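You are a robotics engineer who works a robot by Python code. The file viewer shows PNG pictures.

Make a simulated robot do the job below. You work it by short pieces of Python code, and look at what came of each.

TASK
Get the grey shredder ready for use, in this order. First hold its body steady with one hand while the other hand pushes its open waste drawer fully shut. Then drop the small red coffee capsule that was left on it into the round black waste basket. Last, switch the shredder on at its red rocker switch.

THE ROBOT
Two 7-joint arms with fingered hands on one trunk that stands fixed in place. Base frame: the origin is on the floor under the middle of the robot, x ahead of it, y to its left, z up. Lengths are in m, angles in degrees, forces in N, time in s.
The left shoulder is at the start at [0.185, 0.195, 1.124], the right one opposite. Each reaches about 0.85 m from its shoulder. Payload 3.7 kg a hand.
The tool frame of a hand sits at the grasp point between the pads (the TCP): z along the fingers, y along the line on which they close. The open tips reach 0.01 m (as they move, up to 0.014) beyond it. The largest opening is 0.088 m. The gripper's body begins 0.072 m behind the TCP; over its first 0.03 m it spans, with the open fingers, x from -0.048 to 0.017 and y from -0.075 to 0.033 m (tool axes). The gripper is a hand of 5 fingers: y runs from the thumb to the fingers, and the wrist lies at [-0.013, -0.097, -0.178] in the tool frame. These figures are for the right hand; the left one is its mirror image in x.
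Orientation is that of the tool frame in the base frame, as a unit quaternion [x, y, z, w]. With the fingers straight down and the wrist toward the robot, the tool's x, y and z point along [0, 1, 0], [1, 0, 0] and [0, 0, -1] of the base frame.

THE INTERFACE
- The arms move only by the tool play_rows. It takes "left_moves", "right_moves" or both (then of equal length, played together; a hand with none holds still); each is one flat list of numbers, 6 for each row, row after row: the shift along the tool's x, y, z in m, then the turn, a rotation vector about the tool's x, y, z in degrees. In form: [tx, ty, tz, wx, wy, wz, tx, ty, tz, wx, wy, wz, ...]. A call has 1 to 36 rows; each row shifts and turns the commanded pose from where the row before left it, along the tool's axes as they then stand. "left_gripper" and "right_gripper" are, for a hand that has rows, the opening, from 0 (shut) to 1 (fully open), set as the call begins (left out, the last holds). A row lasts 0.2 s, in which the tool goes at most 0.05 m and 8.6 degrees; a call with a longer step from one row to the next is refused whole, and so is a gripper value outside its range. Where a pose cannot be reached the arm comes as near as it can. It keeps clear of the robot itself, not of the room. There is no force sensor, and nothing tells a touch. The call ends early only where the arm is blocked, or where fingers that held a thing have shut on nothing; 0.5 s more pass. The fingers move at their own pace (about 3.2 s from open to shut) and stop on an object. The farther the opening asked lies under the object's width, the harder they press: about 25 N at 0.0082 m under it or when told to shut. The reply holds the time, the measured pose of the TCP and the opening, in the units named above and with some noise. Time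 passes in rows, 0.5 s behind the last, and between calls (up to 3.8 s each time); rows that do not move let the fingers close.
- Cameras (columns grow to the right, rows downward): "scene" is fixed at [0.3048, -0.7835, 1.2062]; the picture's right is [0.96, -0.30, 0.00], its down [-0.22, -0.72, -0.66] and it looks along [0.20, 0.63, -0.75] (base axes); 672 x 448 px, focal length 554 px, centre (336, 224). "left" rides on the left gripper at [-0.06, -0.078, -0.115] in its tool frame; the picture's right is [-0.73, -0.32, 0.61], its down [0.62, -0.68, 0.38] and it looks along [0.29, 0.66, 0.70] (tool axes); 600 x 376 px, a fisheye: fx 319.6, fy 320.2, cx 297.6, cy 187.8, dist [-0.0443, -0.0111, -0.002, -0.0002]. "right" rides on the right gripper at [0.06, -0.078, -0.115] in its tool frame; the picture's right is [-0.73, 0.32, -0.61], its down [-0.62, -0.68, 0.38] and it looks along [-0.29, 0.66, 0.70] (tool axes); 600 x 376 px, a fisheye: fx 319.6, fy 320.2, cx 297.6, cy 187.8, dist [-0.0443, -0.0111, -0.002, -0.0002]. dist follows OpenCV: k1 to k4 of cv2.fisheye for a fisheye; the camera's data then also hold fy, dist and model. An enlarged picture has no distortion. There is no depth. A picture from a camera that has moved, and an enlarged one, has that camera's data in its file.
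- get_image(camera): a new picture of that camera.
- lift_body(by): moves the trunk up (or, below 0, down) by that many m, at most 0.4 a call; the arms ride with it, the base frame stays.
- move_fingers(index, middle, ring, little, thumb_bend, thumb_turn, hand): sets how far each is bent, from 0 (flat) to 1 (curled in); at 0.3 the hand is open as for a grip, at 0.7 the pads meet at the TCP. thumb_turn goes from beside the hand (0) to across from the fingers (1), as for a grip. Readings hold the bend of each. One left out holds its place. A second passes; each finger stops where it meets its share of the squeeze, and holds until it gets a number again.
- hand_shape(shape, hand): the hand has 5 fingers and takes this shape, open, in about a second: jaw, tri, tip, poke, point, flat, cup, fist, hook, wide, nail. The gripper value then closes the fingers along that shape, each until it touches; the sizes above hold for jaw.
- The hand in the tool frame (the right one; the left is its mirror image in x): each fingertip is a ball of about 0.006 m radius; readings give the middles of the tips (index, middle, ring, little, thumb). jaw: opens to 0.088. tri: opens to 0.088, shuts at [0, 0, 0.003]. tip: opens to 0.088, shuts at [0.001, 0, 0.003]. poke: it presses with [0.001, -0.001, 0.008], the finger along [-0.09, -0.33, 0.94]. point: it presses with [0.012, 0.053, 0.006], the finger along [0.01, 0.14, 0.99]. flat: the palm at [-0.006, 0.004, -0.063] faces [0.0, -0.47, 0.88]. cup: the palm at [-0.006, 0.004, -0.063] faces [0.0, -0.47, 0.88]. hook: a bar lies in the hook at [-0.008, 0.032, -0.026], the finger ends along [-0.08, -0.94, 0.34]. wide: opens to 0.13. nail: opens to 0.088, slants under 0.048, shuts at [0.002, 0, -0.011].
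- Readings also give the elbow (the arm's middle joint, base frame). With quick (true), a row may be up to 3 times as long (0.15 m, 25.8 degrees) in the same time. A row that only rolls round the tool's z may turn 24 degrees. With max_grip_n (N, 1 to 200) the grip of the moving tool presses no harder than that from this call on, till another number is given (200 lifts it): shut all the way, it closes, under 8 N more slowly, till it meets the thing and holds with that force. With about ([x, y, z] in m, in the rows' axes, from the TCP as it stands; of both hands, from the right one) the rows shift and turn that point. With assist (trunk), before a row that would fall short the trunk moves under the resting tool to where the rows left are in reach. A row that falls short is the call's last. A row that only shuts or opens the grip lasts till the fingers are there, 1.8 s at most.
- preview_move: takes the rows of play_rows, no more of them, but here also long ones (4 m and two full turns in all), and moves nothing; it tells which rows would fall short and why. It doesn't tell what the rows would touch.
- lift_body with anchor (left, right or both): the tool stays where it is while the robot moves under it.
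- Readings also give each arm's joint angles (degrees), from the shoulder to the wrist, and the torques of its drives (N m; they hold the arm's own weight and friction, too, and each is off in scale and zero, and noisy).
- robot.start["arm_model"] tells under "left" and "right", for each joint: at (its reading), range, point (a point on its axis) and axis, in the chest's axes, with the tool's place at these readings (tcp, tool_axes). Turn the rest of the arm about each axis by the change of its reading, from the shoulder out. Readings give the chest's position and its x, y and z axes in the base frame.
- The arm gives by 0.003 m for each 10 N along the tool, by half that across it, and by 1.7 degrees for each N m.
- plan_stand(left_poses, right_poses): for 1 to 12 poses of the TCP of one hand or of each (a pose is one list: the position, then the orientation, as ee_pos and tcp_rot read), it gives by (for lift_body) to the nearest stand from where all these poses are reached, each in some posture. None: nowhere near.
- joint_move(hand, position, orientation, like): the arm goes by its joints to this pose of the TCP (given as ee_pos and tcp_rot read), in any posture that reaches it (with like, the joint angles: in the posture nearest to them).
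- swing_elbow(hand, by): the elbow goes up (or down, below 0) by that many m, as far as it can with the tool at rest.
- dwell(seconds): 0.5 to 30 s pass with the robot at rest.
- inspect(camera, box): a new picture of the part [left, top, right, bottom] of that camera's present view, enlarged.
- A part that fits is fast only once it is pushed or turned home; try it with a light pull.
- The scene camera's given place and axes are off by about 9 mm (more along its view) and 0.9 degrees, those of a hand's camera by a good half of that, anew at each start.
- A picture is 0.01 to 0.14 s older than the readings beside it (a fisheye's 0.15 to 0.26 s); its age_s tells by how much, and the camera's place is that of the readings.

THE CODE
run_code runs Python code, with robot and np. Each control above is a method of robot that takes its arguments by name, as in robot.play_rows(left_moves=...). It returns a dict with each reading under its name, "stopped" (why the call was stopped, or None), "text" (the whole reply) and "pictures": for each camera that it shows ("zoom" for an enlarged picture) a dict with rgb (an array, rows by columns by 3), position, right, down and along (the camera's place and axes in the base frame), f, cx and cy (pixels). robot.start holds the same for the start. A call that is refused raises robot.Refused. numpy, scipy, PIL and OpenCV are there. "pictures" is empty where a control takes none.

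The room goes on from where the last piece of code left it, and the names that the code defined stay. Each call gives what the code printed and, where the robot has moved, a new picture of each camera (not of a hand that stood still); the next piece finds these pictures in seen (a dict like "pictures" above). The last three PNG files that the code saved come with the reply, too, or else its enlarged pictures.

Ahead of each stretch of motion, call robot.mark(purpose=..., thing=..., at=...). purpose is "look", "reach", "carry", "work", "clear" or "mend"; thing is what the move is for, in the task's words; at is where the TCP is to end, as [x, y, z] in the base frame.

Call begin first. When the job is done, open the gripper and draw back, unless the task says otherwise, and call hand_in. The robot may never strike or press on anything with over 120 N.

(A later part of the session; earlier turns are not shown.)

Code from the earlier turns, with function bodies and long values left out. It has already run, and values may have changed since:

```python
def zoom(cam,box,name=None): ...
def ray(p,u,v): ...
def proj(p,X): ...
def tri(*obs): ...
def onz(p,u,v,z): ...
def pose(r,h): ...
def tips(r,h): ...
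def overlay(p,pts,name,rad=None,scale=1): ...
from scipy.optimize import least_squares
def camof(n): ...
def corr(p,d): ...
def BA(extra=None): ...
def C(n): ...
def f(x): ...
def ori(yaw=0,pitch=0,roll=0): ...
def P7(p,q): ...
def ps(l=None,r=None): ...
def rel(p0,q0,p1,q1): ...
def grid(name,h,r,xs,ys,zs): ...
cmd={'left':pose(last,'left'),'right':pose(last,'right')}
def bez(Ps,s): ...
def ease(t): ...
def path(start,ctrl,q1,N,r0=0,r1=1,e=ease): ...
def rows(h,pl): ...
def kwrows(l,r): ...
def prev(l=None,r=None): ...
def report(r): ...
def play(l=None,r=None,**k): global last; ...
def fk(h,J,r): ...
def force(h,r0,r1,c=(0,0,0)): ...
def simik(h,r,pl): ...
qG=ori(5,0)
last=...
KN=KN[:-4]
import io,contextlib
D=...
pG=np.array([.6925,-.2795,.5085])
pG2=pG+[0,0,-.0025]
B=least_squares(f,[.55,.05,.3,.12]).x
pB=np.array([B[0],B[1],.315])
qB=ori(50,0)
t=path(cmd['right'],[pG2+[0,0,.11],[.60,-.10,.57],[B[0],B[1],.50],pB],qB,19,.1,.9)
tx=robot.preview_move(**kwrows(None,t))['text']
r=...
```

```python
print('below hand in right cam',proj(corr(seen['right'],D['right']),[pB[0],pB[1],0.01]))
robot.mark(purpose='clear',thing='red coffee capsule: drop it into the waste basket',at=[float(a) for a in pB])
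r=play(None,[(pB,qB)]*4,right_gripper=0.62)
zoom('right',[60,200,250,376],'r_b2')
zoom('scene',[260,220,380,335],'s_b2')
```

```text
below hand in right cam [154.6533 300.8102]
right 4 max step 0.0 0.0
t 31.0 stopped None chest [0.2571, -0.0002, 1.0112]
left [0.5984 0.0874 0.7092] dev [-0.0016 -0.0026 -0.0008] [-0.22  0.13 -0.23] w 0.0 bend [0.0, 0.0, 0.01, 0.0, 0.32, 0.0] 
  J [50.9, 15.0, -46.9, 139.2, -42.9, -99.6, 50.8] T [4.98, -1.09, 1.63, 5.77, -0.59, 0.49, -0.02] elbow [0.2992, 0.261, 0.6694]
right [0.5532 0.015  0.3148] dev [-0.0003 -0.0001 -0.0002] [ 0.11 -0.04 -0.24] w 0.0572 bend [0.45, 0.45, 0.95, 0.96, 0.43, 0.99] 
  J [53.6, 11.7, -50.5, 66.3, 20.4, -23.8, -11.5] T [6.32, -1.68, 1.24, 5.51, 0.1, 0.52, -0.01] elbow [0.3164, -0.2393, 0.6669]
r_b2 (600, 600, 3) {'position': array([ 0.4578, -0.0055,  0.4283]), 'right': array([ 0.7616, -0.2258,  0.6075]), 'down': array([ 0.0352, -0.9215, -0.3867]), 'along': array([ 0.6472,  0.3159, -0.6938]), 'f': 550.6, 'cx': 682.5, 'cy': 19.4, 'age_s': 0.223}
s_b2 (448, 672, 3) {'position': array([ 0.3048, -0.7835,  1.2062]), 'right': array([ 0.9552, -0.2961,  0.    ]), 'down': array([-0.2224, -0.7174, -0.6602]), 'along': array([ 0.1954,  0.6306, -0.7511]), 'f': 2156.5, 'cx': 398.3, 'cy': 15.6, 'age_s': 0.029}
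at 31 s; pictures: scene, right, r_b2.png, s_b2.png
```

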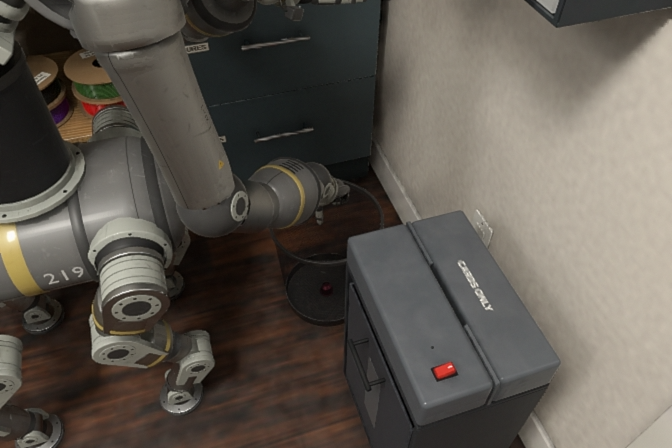

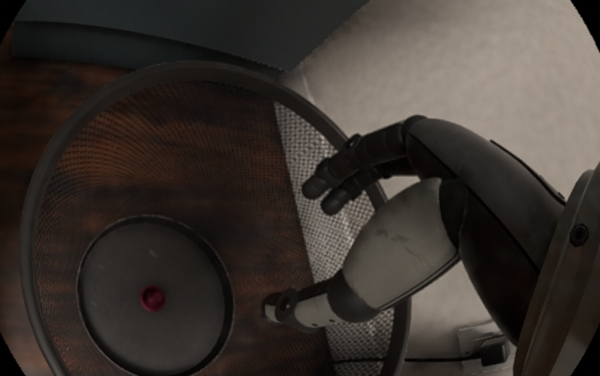

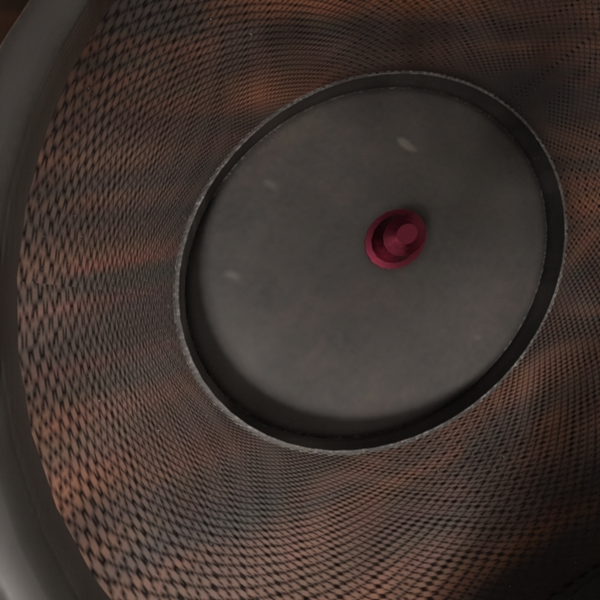

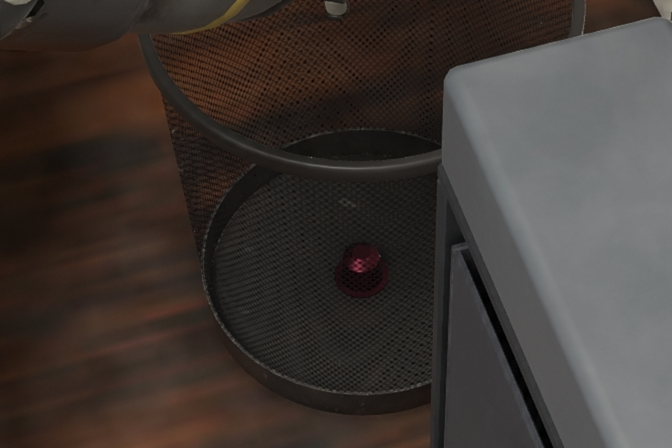

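```python
qS=ori(-10,15);pk=np.array([.001,-.001,.008])
SW=np.array([.579,-.4905,.502])
pS=SW+[0,0,.018]-qS.apply(pk)
t=path(cmd['right'],[[.555,.015,.60],[.57,-.13,.60],[.578,-.47,.61],pS],qS,22,.15,.9)
for a,b in zip(t,simik('right',last,t)): print(a[0],b[1],b[2])
tx=robot.preview_move(**kwrows(None,t))['text'];print(tx)
if tx.startswith('every row'):
    robot.mark(purpose='reach',thing='red rocker switch',at=[float(a) for a in pS])
    robot.hand_shape(shape='poke',hand='right')
    r=play(None,t,max_grip_n=200)
    print(r['right_fingertips'],tips(r,'right'))
    zoom('scene',[395,315,505,395],'s_s1')
    zoom('right',[210,170,370,330],'r_s1')
```

```text
[0.5535 0.015  0.3192] [ 0.3134 -0.2428  0.6682] [ 0.5008 -0.0673  0.497 ]
[0.5536 0.0149 0.3312] [ 0.3084 -0.2484  0.6684] [ 0.5009 -0.0675  0.509 ]
[0.5537 0.0141 0.3502] [ 0.3018 -0.2569  0.6692] [ 0.5011 -0.0682  0.5281]
[0.5541 0.0121 0.3755] [ 0.294  -0.2669  0.6706] [ 0.5007 -0.0701  0.5532]
[0.5546 0.0076 0.406 ] [ 0.2834 -0.2765  0.6723] [ 0.4981 -0.0735  0.5832]
[ 0.5556 -0.0011  0.4404] [ 0.2712 -0.2863  0.6746] [ 0.4936 -0.0804  0.6166]
[ 0.557  -0.0165  0.4766] [ 0.2587 -0.2978  0.6783] [ 0.4878 -0.0929  0.6514]
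[ 0.5589 -0.0413  0.5111] [ 0.2462 -0.3132  0.6844] [ 0.4814 -0.1135  0.6841]
[ 0.5613 -0.0756  0.5398] [ 0.2329 -0.3335  0.6942] [ 0.4746 -0.1424  0.7107]
[ 0.5638 -0.117   0.5606] [ 0.2178 -0.3568  0.7084] [ 0.4677 -0.177   0.729 ]
[ 0.5662 -0.1621  0.5744] [ 0.2009 -0.3795  0.7261] [ 0.4611 -0.2142  0.74  ]
[ 0.5685 -0.2086  0.5825] [ 0.1834 -0.3982  0.7452] [ 0.455  -0.2517  0.7451]
[ 0.5705 -0.2549  0.5864] [ 0.167  -0.4109  0.7627] [ 0.4498 -0.2884  0.746 ]
[ 0.5723 -0.2998  0.5869] [ 0.1536 -0.4183  0.7764] [ 0.4455 -0.3236  0.7435]
[ 0.5738 -0.3423  0.5847] [ 0.1445 -0.4225  0.7858] [ 0.4423 -0.3565  0.7386]
[ 0.5751 -0.3814  0.5802] [ 0.1399 -0.4254  0.7919] [ 0.4401 -0.387   0.7316]
[ 0.5761 -0.4163  0.5734] [ 0.1392 -0.4283  0.7957] [ 0.4388 -0.4144  0.7228]
[ 0.5769 -0.4458  0.5646] [ 0.1418 -0.432   0.7984] [ 0.4381 -0.4383  0.7125]
[ 0.5774 -0.4687  0.5539] [ 0.1466 -0.4364  0.8006] [ 0.4379 -0.4577  0.7008]
[ 0.5777 -0.4835  0.542 ] [ 0.1529 -0.4413  0.8029] [ 0.4379 -0.4717  0.6887]
[ 0.5777 -0.49    0.5319] [ 0.1576 -0.4433  0.8026] [ 0.438  -0.4781  0.6786]
[ 0.5777 -0.4913  0.528 ] [ 0.1591 -0.4433  0.8017] [ 0.438  -0.4795  0.6746]
right 22 max step 0.0473 5.6
every row is in reach
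right fingertips at the last pose, as now bent (base frame): [[0.61, -0.49, 0.532], [0.607, -0.504, 0.532], [0.555, -0.509, 0.572], [0.551, -0.518, 0.576], [0.545, -0.486, 0.516]]
right 22 max step 0.0473 5.6
t 37.5 stopped None chest [0.2575, -0.0008, 1.0114]
left [0.5985 0.0874 0.7098] dev [-0.0015 -0.0026 -0.0002] [-0.22  0.13 -0.23] w 0.0 bend [0.0, 0.0, 0.01, 0.0, 0.32, 0.0] 
  J [51.1, 14.9, -46.8, 139.4, -42.9, -99.8, 50.6] T [4.92, -1.15, 1.64, 5.78, -0.6, 0.49, -0.02] elbow [0.3008, 0.2576, 0.6706]
right [ 0.5765 -0.4916  0.5259] dev [-0.0012 -0.0003 -0.0021] [ 0.02 -0.02 -0.15] w 0.0 bend [0.71, 0.93, 0.95, 0.96, 1.0, 1.0] 
  J [11.7, 47.0, 14.0, 99.3, 30.7, -18.1, 22.5] T [1.5, 9.1, 5.57, 4.13, -0.1, 0.57, -0.03] elbow [0.1582, -0.4434, 0.8019]
[[0.002, 0.0007, 0.0033], [-0.009, -0.0036, -0.0399], [-0.0206, -0.0068, -0.0461], [-0.0328, -0.0065, -0.0522], [0.0068, -0.0033, -0.0346]] [[ 0.5784 -0.4899  0.5229]
 [ 0.5613 -0.498   0.5635]
 [ 0.5546 -0.5086  0.5687]
 [ 0.5512 -0.5204  0.5746]
 [ 0.5657 -0.4828  0.5585]]
s_s1 (448, 672, 3) {'position': array([ 0.3048, -0.7835,  1.2062]), 'right': array([ 0.9552, -0.2961,  0.    ]), 'down': array([-0.2224, -0.7174, -0.6602]), 'along': array([ 0.1954,  0.6306, -0.7511]), 'f': 3100.0, 'cx': -302.4, 'cy': -509.6, 'age_s': 0.024}
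r_s1 (600, 600, 3) {'position': array([ 0.4842, -0.4136,  0.619 ]), 'right': array([ 0.0261, -0.7425,  0.6694]), 'down': array([-0.6591, -0.5162, -0.5469]), 'along': array([ 0.7516, -0.4269, -0.5028]), 'f': 1075.2, 'cx': 329.8, 'cy': 63.2, 'age_s': 0.217}
at 38 s; pictures: scene, right, s_s1.png, r_s1.png
```

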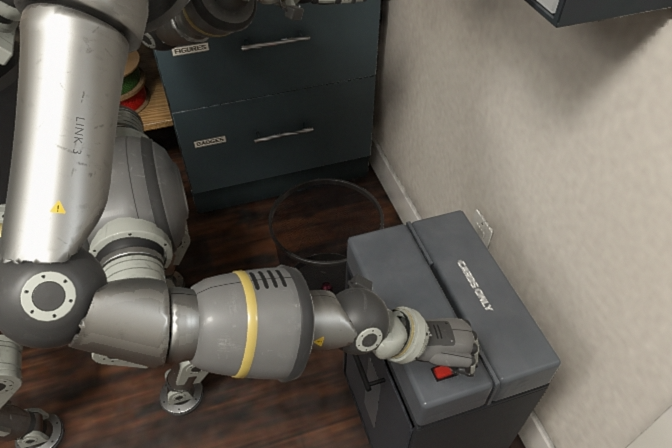

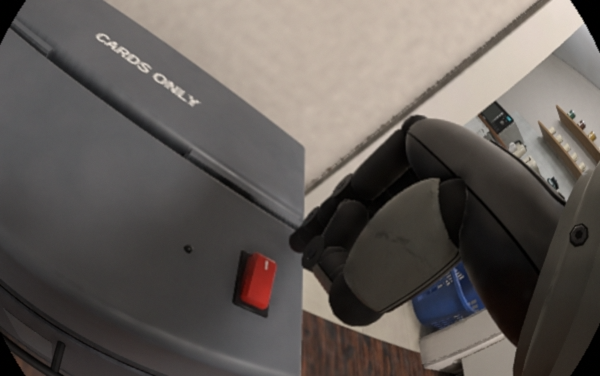

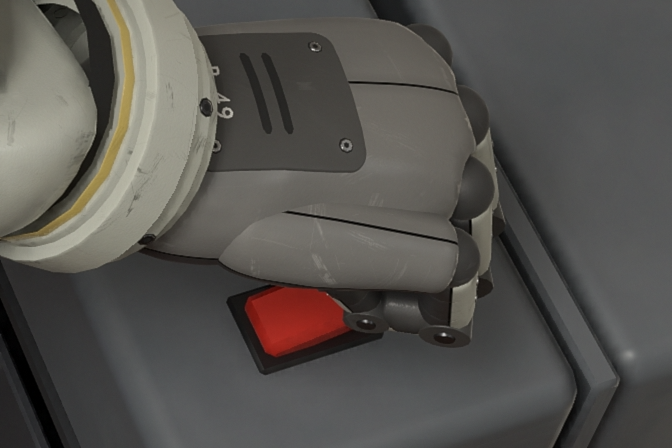

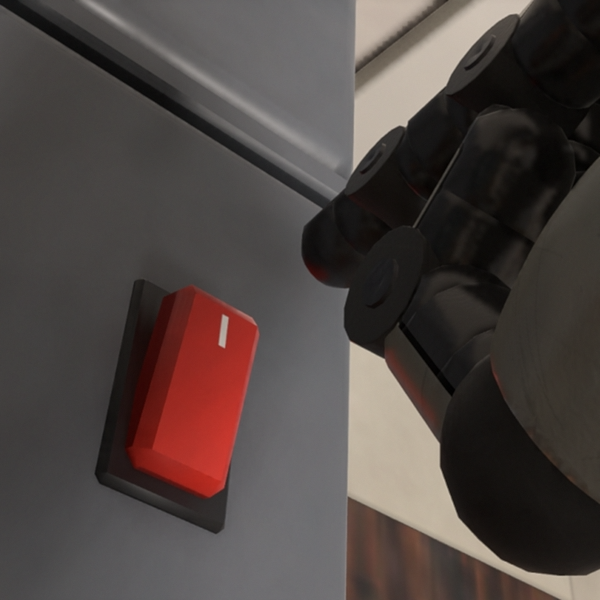

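```python
print(tri((C('r_s1'),223.5,331),(C('s_sw'),373,238)))
ti=tips(last,'right')[0];print(ti,proj(C('r_s1'),ti),proj(C('r_s1'),ti-[0,0,.021]))
for uv in [(192,287),(257,318),(152,455),(219,483)]: print(onz(C('r_s1'),*uv,.5025 if uv[1]<400 else .497))
```

```text
(array([ 0.5794, -0.4905,  0.5004]), [0.0002, 0.0002])
[ 0.5784 -0.4899  0.5229] [318.2508 270.8212] [225.4865 332.5238]
[ 0.5825 -0.4823  0.5025]
[ 0.5834 -0.4951  0.5025]
[ 0.5578 -0.4837  0.497 ]
[ 0.5582 -0.4954  0.497 ]
at 38 s; pictures: none, as the robot has not moved
```

```python
r_s0=last
pS2=pS+[0.001,0,-.0225]
robot.mark(purpose='work',thing='red rocker switch: press its I end',at=[float(a) for a in pS2])
r=play(None,path(cmd['right'],[pS2],qS,6))
print(tips(r,'right')[0],force('right',r_s0,last))
zoom('right',[190,160,370,330],'r_s2')
```

```text
right 6 max step 0.0054 0.0
t 39.2 stopped None chest [0.2574, -0.0007, 1.0115]
left [0.5984 0.0874 0.7098] dev [-0.0016 -0.0026 -0.0002] [-0.25  0.29 -0.22] w 0.0 bend [0.0, 0.0, 0.01, 0.0, 0.32, 0.0] 
  J [51.0, 14.9, -46.8, 139.4, -42.9, -99.8, 50.6] T [4.83, -0.98, 1.68, 5.79, -0.6, 0.48, -0.04] elbow [0.3008, 0.2576, 0.6706]
right [ 0.5788 -0.4918  0.5071] dev [ 0.0001 -0.0005  0.0016] [ 0.01 -0.18 -0.15] w 0.0 bend [0.7, 0.93, 0.95, 0.96, 1.0, 1.0] 
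  J [14.7, 46.3, 10.5, 95.0, 30.3, -15.3, 21.5] T [0.61, 9.23, 4.93, 3.52, -0.01, 0.28, -0.05] elbow [0.1689, -0.4372, 0.7922]
[ 0.5819 -0.4901  0.5044] [-1.2614 -0.3031 -0.7289]
r_s2 (600, 600, 3) {'position': array([ 0.4855, -0.4151,  0.5954]), 'right': array([ 0.0261, -0.7429,  0.6689]), 'down': array([-0.6586, -0.5162, -0.5476]), 'along': array([ 0.752 , -0.4262, -0.5028]), 'f': 945.1, 'cx': 362.5, 'cy': 103.7, 'age_s': 0.233}
at 39 s; pictures: scene, right, r_s2.png
```

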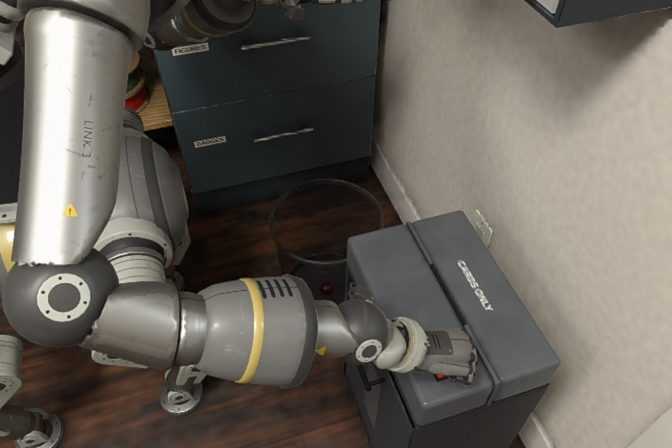

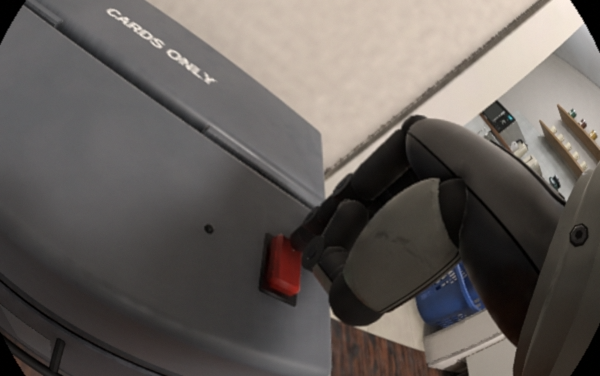

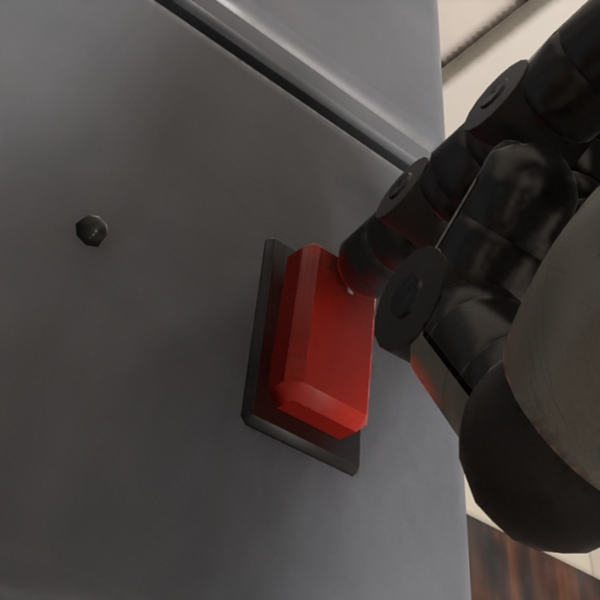

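```python
pS3=pS2+[-0.001,0,-.003]
r=play(None,path(cmd['right'],[pS3],qS,2))
print(tips(r,'right')[0],force('right',r_s0,last))
zoom('right',[190,160,370,330],'r_s3')
```

```text
right 2 max step 0.0016 0.0
t 40.3 stopped None chest [0.2573, -0.0007, 1.0115]
left [0.5993 0.0885 0.7101] dev [-0.0007 -0.0015  0.0001] [-0.25  0.1  -0.04] w 0.0 bend [0.0, 0.0, 0.01, 0.0, 0.32, 0.0] 
  J [51.0, 14.9, -46.8, 139.4, -42.9, -99.8, 50.6] T [4.67, -0.95, 1.68, 5.64, -0.58, 0.5, -0.02] elbow [0.3008, 0.2576, 0.6706]
right [ 0.5767 -0.4924  0.5027] dev [-0.001  -0.0011  0.0002] [ 0.01 -0.18 -0.15] w 0.0 bend [0.71, 0.93, 0.95, 0.96, 1.0, 1.0] 
  J [14.7, 46.0, 10.3, 94.7, 30.2, -15.0, 21.4] T [0.22, 8.94, 4.82, 3.77, -0.02, 0.31, -0.04] elbow [0.1652, -0.4358, 0.791]
[ 0.579  -0.4907  0.5   ] [-2.8179  0.5286  0.4916]
r_s3 (600, 600, 3) {'position': array([ 0.4837, -0.4153,  0.5932]), 'right': array([ 0.0254, -0.7415,  0.6705]), 'down': array([-0.6581, -0.5172, -0.5471]), 'along': array([ 0.7524, -0.4273, -0.5013]), 'f': 945.1, 'cx': 362.5, 'cy': 103.7, 'age_s': 0.232}
at 40 s; pictures: scene, r_s3.png
```

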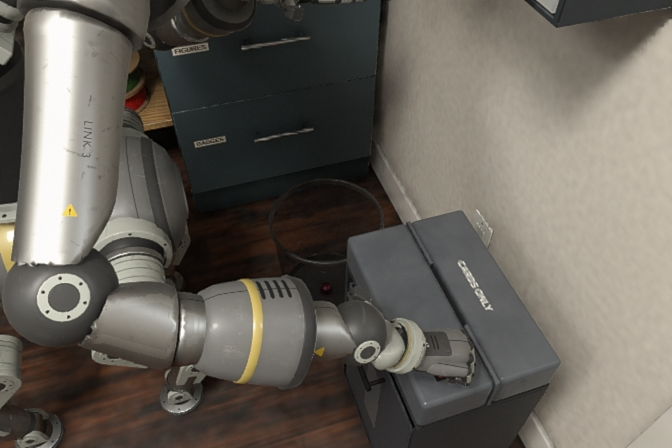

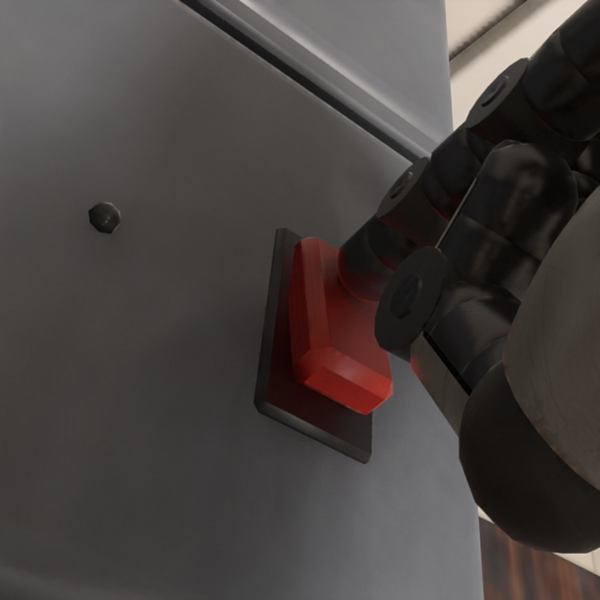

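```python
def ony(p,u,v,y):
    o,d=ray(p,u,v);return o+d*(y-o[1])/d[1]
for n,a,b,c,d_ in [('r_s1',(192,287),(152,455),(143,280),(104,474)),('r_s2',(321,248),(306,384),(274,239),(250,416)),('r_s3',(317,238),(330,347),(286,229),(263,402))]:
    A=ony(C(n),*a,-.4845);Bq=ony(C(n),*b,-.4845);v=A-Bq
    w=ony(C(n),*c,-.481)-ony(C(n),*d_,-.481)
    print(n,A,Bq,np.degrees(np.arctan2(v[2],v[0])),np.degrees(np.arctan2(w[2],w[0])))
zoom('right',[190,200,240,250],'r_led')
```

```text
r_s1 [ 0.5855 -0.4845  0.4991] [ 0.5586 -0.4845  0.4956] 7.308089392389393 -0.04524495083507006
r_s2 [ 0.5839 -0.4845  0.499 ] [ 0.5592 -0.4845  0.4981] 1.9199918468329988 0.11380426385722647
r_s3 [ 0.5845 -0.4845  0.4962] [ 0.5609 -0.4845  0.5015] -12.563149643326767 0.8229132947290005
r_led (600, 600, 3) {'position': array([ 0.4837, -0.4153,  0.5932]), 'right': array([ 0.0254, -0.7415,  0.6705]), 'down': array([-0.6581, -0.5172, -0.5471]), 'along': array([ 0.7524, -0.4273, -0.5013]), 'f': 2238.2, 'cx': 904.3, 'cy': 25.8, 'age_s': 0.232}
at 40 s; pictures: r_led.png
```

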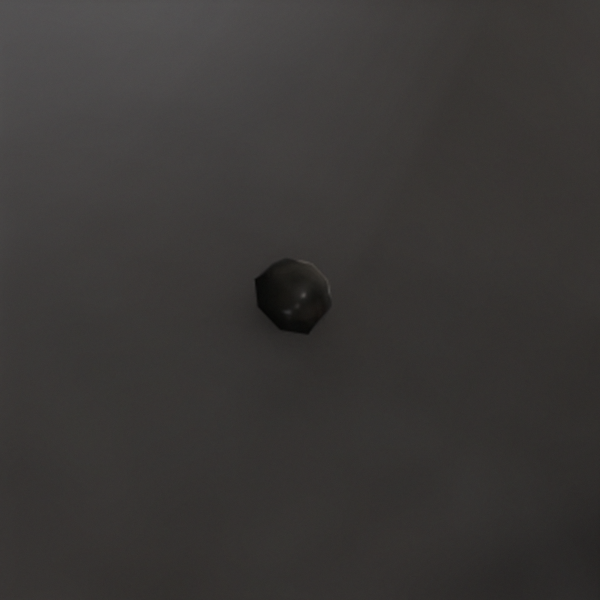

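```python
pE=np.array([.44,-.44,.60]);qE=ori(0,8)
t=path(cmd['right'],[pS3+[0,0,.085],pE],qE,10,.2,1)
print(simik('right',last,t)[-1])
tx=robot.preview_move(**kwrows(None,t))['text'];print(tx)
if tx.startswith('every row'):
    robot.mark(purpose='clear',thing='red rocker switch',at=[float(a) for a in pE])
    r=play(None,t)
    zoom('scene',[405,335,485,395],'s_sw2')
    zoom('scene',[340,340,500,448],'s_c6')
    zoom('right',[150,100,330,270],'r_s4')
```

```text
(array([-31.0137,  47.2184,  37.1828, 124.7236,  38.7182, -14.3653,
        18.9585]), array([ 0.0647, -0.4523,  0.937 ]), array([ 0.3192, -0.4526,  0.7626]))
right 10 max step 0.0289 2.24
every row is in reach
right fingertips at the last pose, as now bent (base frame): [[0.44, -0.438, 0.597], [0.43, -0.448, 0.639], [0.426, -0.461, 0.644], [0.424, -0.472, 0.65], [0.431, -0.434, 0.633]]
right 10 max step 0.0289 2.24
t 42.6 stopped None chest [0.2574, -0.0007, 1.0115]
left [0.5993 0.0885 0.71  ] dev [-0.0007 -0.0015  0.    ] [-0.25  0.1  -0.04] w 0.0 bend [0.0, 0.0, 0.01, 0.0, 0.32, 0.0] 
  J [51.0, 14.9, -46.8, 139.4, -42.9, -99.8, 50.6] T [5.09, -1.28, 1.69, 5.81, -0.58, 0.49, -0.03] elbow [0.3008, 0.2576, 0.6706]
right [ 0.4373 -0.4406  0.5996] dev [-0.0027 -0.0006 -0.0004] [ 0.26 -0.19 -0.23] w 0.0 bend [0.72, 0.93, 0.95, 0.96, 1.0, 1.0] 
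  J [-31.5, 47.0, 37.2, 124.6, 38.7, -13.5, 19.1] T [-3.23, 2.26, 4.92, 3.15, 0.05, 0.59, 0.01] elbow [0.0622, -0.452, 0.9375]
s_sw2 (448, 672, 3) {'position': array([ 0.3048, -0.7835,  1.2062]), 'right': array([ 0.9552, -0.2961,  0.    ]), 'down': array([-0.2224, -0.7174, -0.6602]), 'along': array([ 0.1954,  0.6306, -0.7511]), 'f': 4133.4, 'cx': -477.9, 'cy': -828.8, 'age_s': 0.036}
s_c6 (448, 672, 3) {'position': array([ 0.3048, -0.7835,  1.2062]), 'right': array([ 0.9552, -0.2961,  0.    ]), 'down': array([-0.2224, -0.7174, -0.6602]), 'along': array([ 0.1954,  0.6306, -0.7511]), 'f': 2296.3, 'cx': -12.4, 'cy': -481.2, 'age_s': 0.036}
r_s4 (600, 600, 3) {'position': array([ 0.3449, -0.3799,  0.702 ]), 'right': array([ 0.2294, -0.7303,  0.6435]), 'down': array([-0.6228, -0.6182, -0.4796]), 'along': array([ 0.748 , -0.2907, -0.5966]), 'f': 958.6, 'cx': 499.2, 'cy': 309.9, 'age_s': 0.23}
at 43 s; pictures: scene, right, s_sw2.png, s_c6.png, r_s4.png
```

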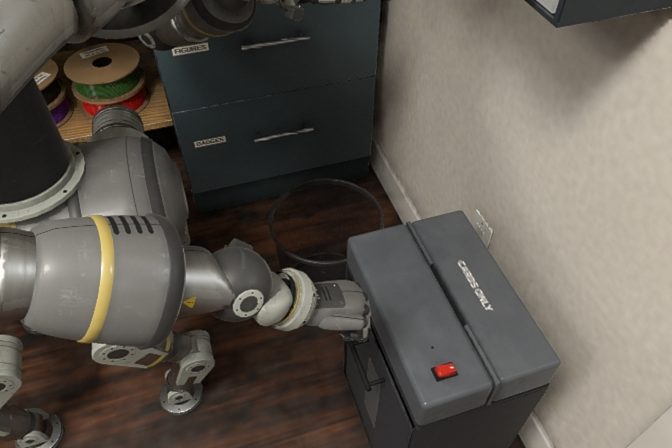

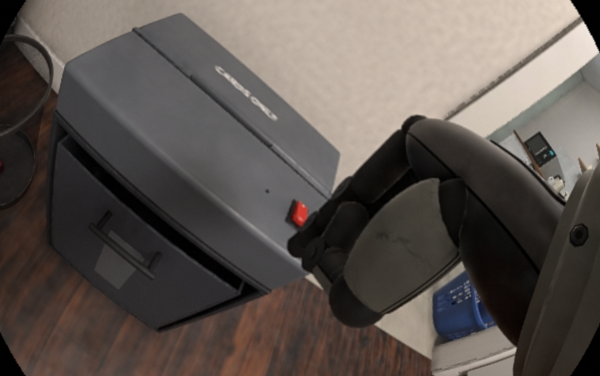

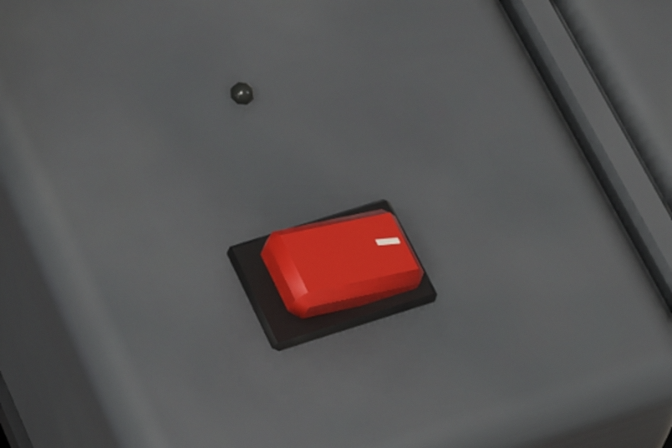

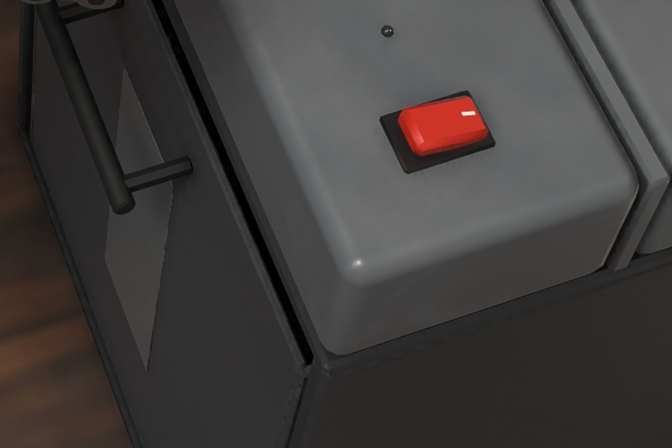

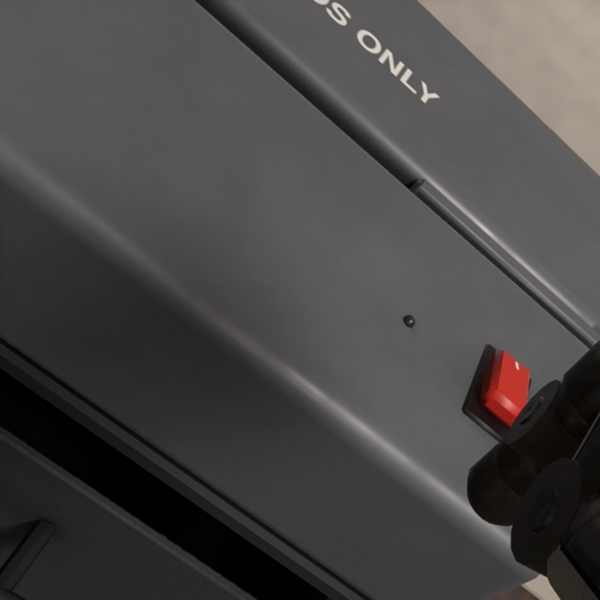

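```python
zoom('right',[35,105,95,165],'r_dl')
zoom('right',[220,260,280,320],'r_drr')
zoom('left',[555,160,600,250],'l_plug')
```

```text
r_dl (600, 600, 3) {'position': array([ 0.3449, -0.3799,  0.702 ]), 'right': array([ 0.2294, -0.7303,  0.6435]), 'down': array([-0.6228, -0.6182, -0.4796]), 'along': array([ 0.748 , -0.2907, -0.5966]), 'f': 1340.3, 'cx': 1615.4, 'cy': 611.2, 'age_s': 0.23}
r_drr (600, 600, 3) {'position': array([ 0.3449, -0.3799,  0.702 ]), 'right': array([ 0.2294, -0.7303,  0.6435]), 'down': array([-0.6228, -0.6182, -0.4796]), 'along': array([ 0.748 , -0.2907, -0.5966]), 'f': 2238.2, 'cx': 661.3, 'cy': -465.2, 'age_s': 0.23}
l_plug (600, 600, 3) {'position': array([ 0.5104, -0.0079,  0.7865]), 'right': array([ 0.1771, -0.7103, -0.6812]), 'down': array([-0.672 ,  0.4183, -0.6109]), 'along': array([ 0.7189,  0.566 , -0.4034]), 'f': 1151.8, 'cx': -1278.4, 'cy': 190.8, 'age_s': 0.256}
at 43 s; pictures: r_dl.png, r_drr.png, l_plug.png
```

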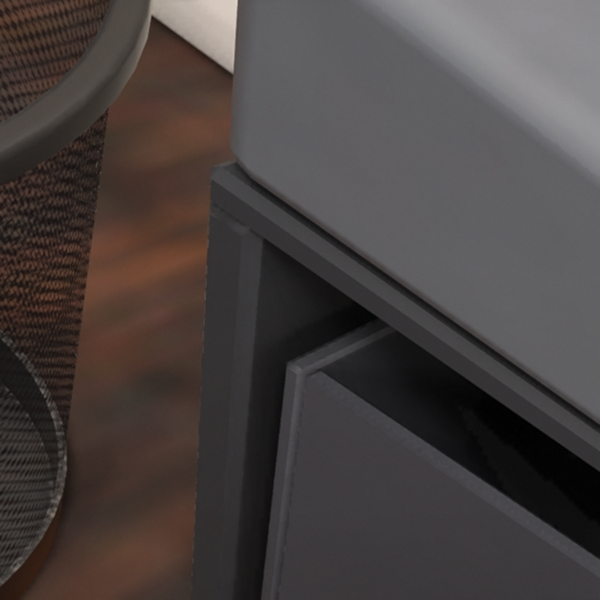

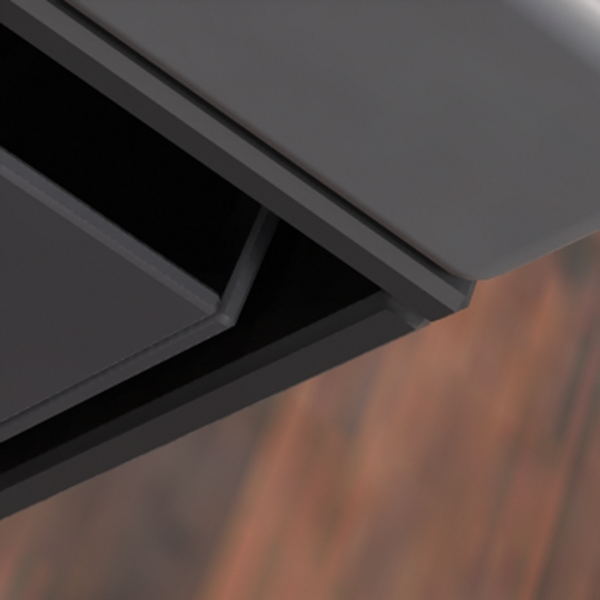

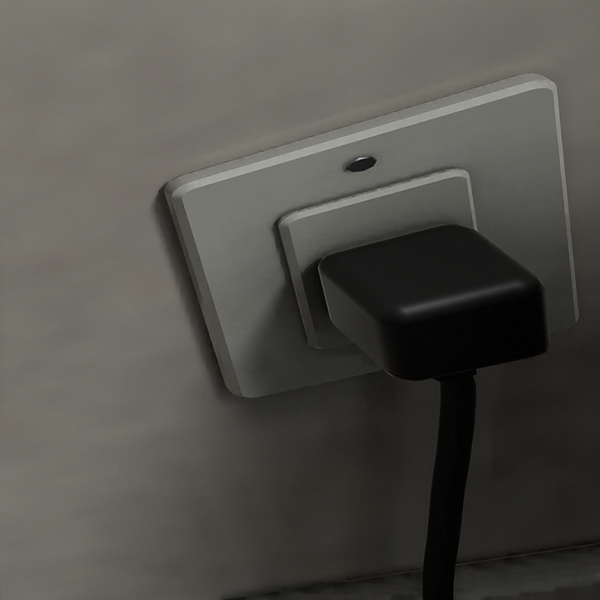

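```python
print('drawer L',tri((C('r_dl'),297,372),(C('l_c5'),291,418)))
print('body L',tri((C('r_dl'),243,238),(C('l_c5'),113,385)))
print('drawer R',tri((C('r_drr'),224,322),(C('s_c6'),304,372)))
print('body R',tri((C('r_drr'),456,309),(C('s_c6'),322,368)))
```

```text
drawer L (array([ 0.5196, -0.2272,  0.3778]), [0.0002, 0.0002])
body L (array([ 0.5159, -0.218 ,  0.4133]), [0.0, 0.0])
drawer R (array([ 0.5261, -0.5142,  0.3688]), [0.0014, 0.0014])
body R (array([ 0.5216, -0.5296,  0.4162]), [0.0002, 0.0002])
at 43 s; pictures: none, as the robot has not moved
```

```python
last=robot.hand_shape(shape='jaw',hand='right');report(last)
zoom('scene',[240,190,580,448],'s_fin')
zoom('right',[0,120,70,220],'r_fin')
```

```text
t 43.5 stopped None chest [0.2575, -0.0008, 1.0114]
left [0.5993 0.0884 0.7099] dev [-0.0007 -0.0016 -0.0001] [-0.25  0.1  -0.04] w 0.0 bend [0.0, 0.0, 0.01, 0.0, 0.32, 0.0] 
  J [51.0, 14.9, -46.8, 139.4, -42.9, -99.8, 50.6] T [4.92, -1.02, 1.66, 5.72, -0.6, 0.47, -0.02] elbow [0.3008, 0.2576, 0.6706]
right [ 0.4376 -0.4407  0.5993] dev [-0.0024 -0.0007 -0.0007] [ 0.43 -0.19 -0.38] w 0.078 bend [0.33, 0.35, 0.35, 0.43, 0.36, 0.98] 
  J [-31.5, 47.0, 37.2, 124.5, 38.7, -13.6, 19.2] T [-3.89, 1.91, 5.11, 3.43, 0.0, 0.66, -0.03] elbow [0.0637, -0.4483, 0.9362]
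s_fin (448, 672, 3) {'position': array([ 0.3048, -0.7835,  1.2062]), 'right': array([ 0.9552, -0.2961,  0.    ]), 'down': array([-0.2224, -0.7174, -0.6602]), 'along': array([ 0.1954,  0.6306, -0.7511]), 'f': 961.3, 'cx': 207.5, 'cy': 59.0, 'age_s': 0.028}
r_fin (600, 600, 3) {'position': array([ 0.3453, -0.38  ,  0.7018]), 'right': array([ 0.2297, -0.7306,  0.643 ]), 'down': array([-0.623 , -0.618 , -0.4796]), 'along': array([ 0.7477, -0.2904, -0.5971]), 'f': 892.3, 'cx': 1403.1, 'cy': 385.9, 'age_s': 0.222}
at 44 s; pictures: scene, right, s_fin.png, r_fin.png
```

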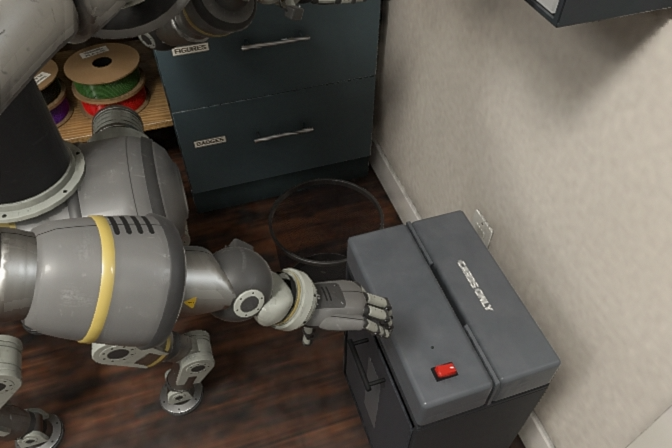

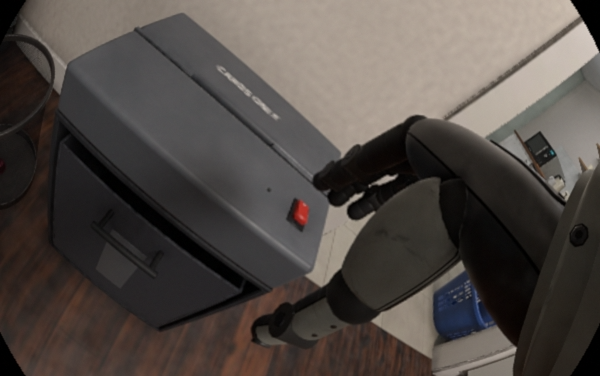

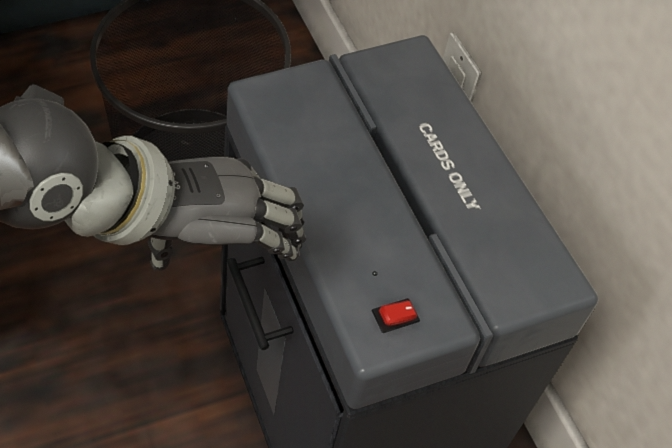

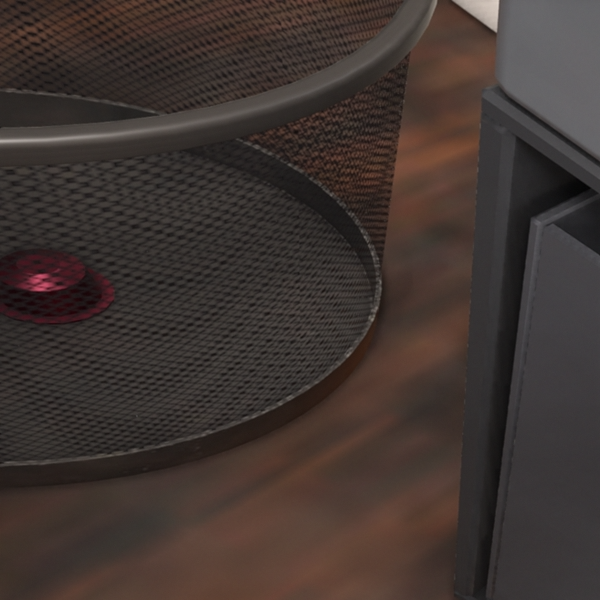

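Request:
hand_in()

```text
Handed in.
```

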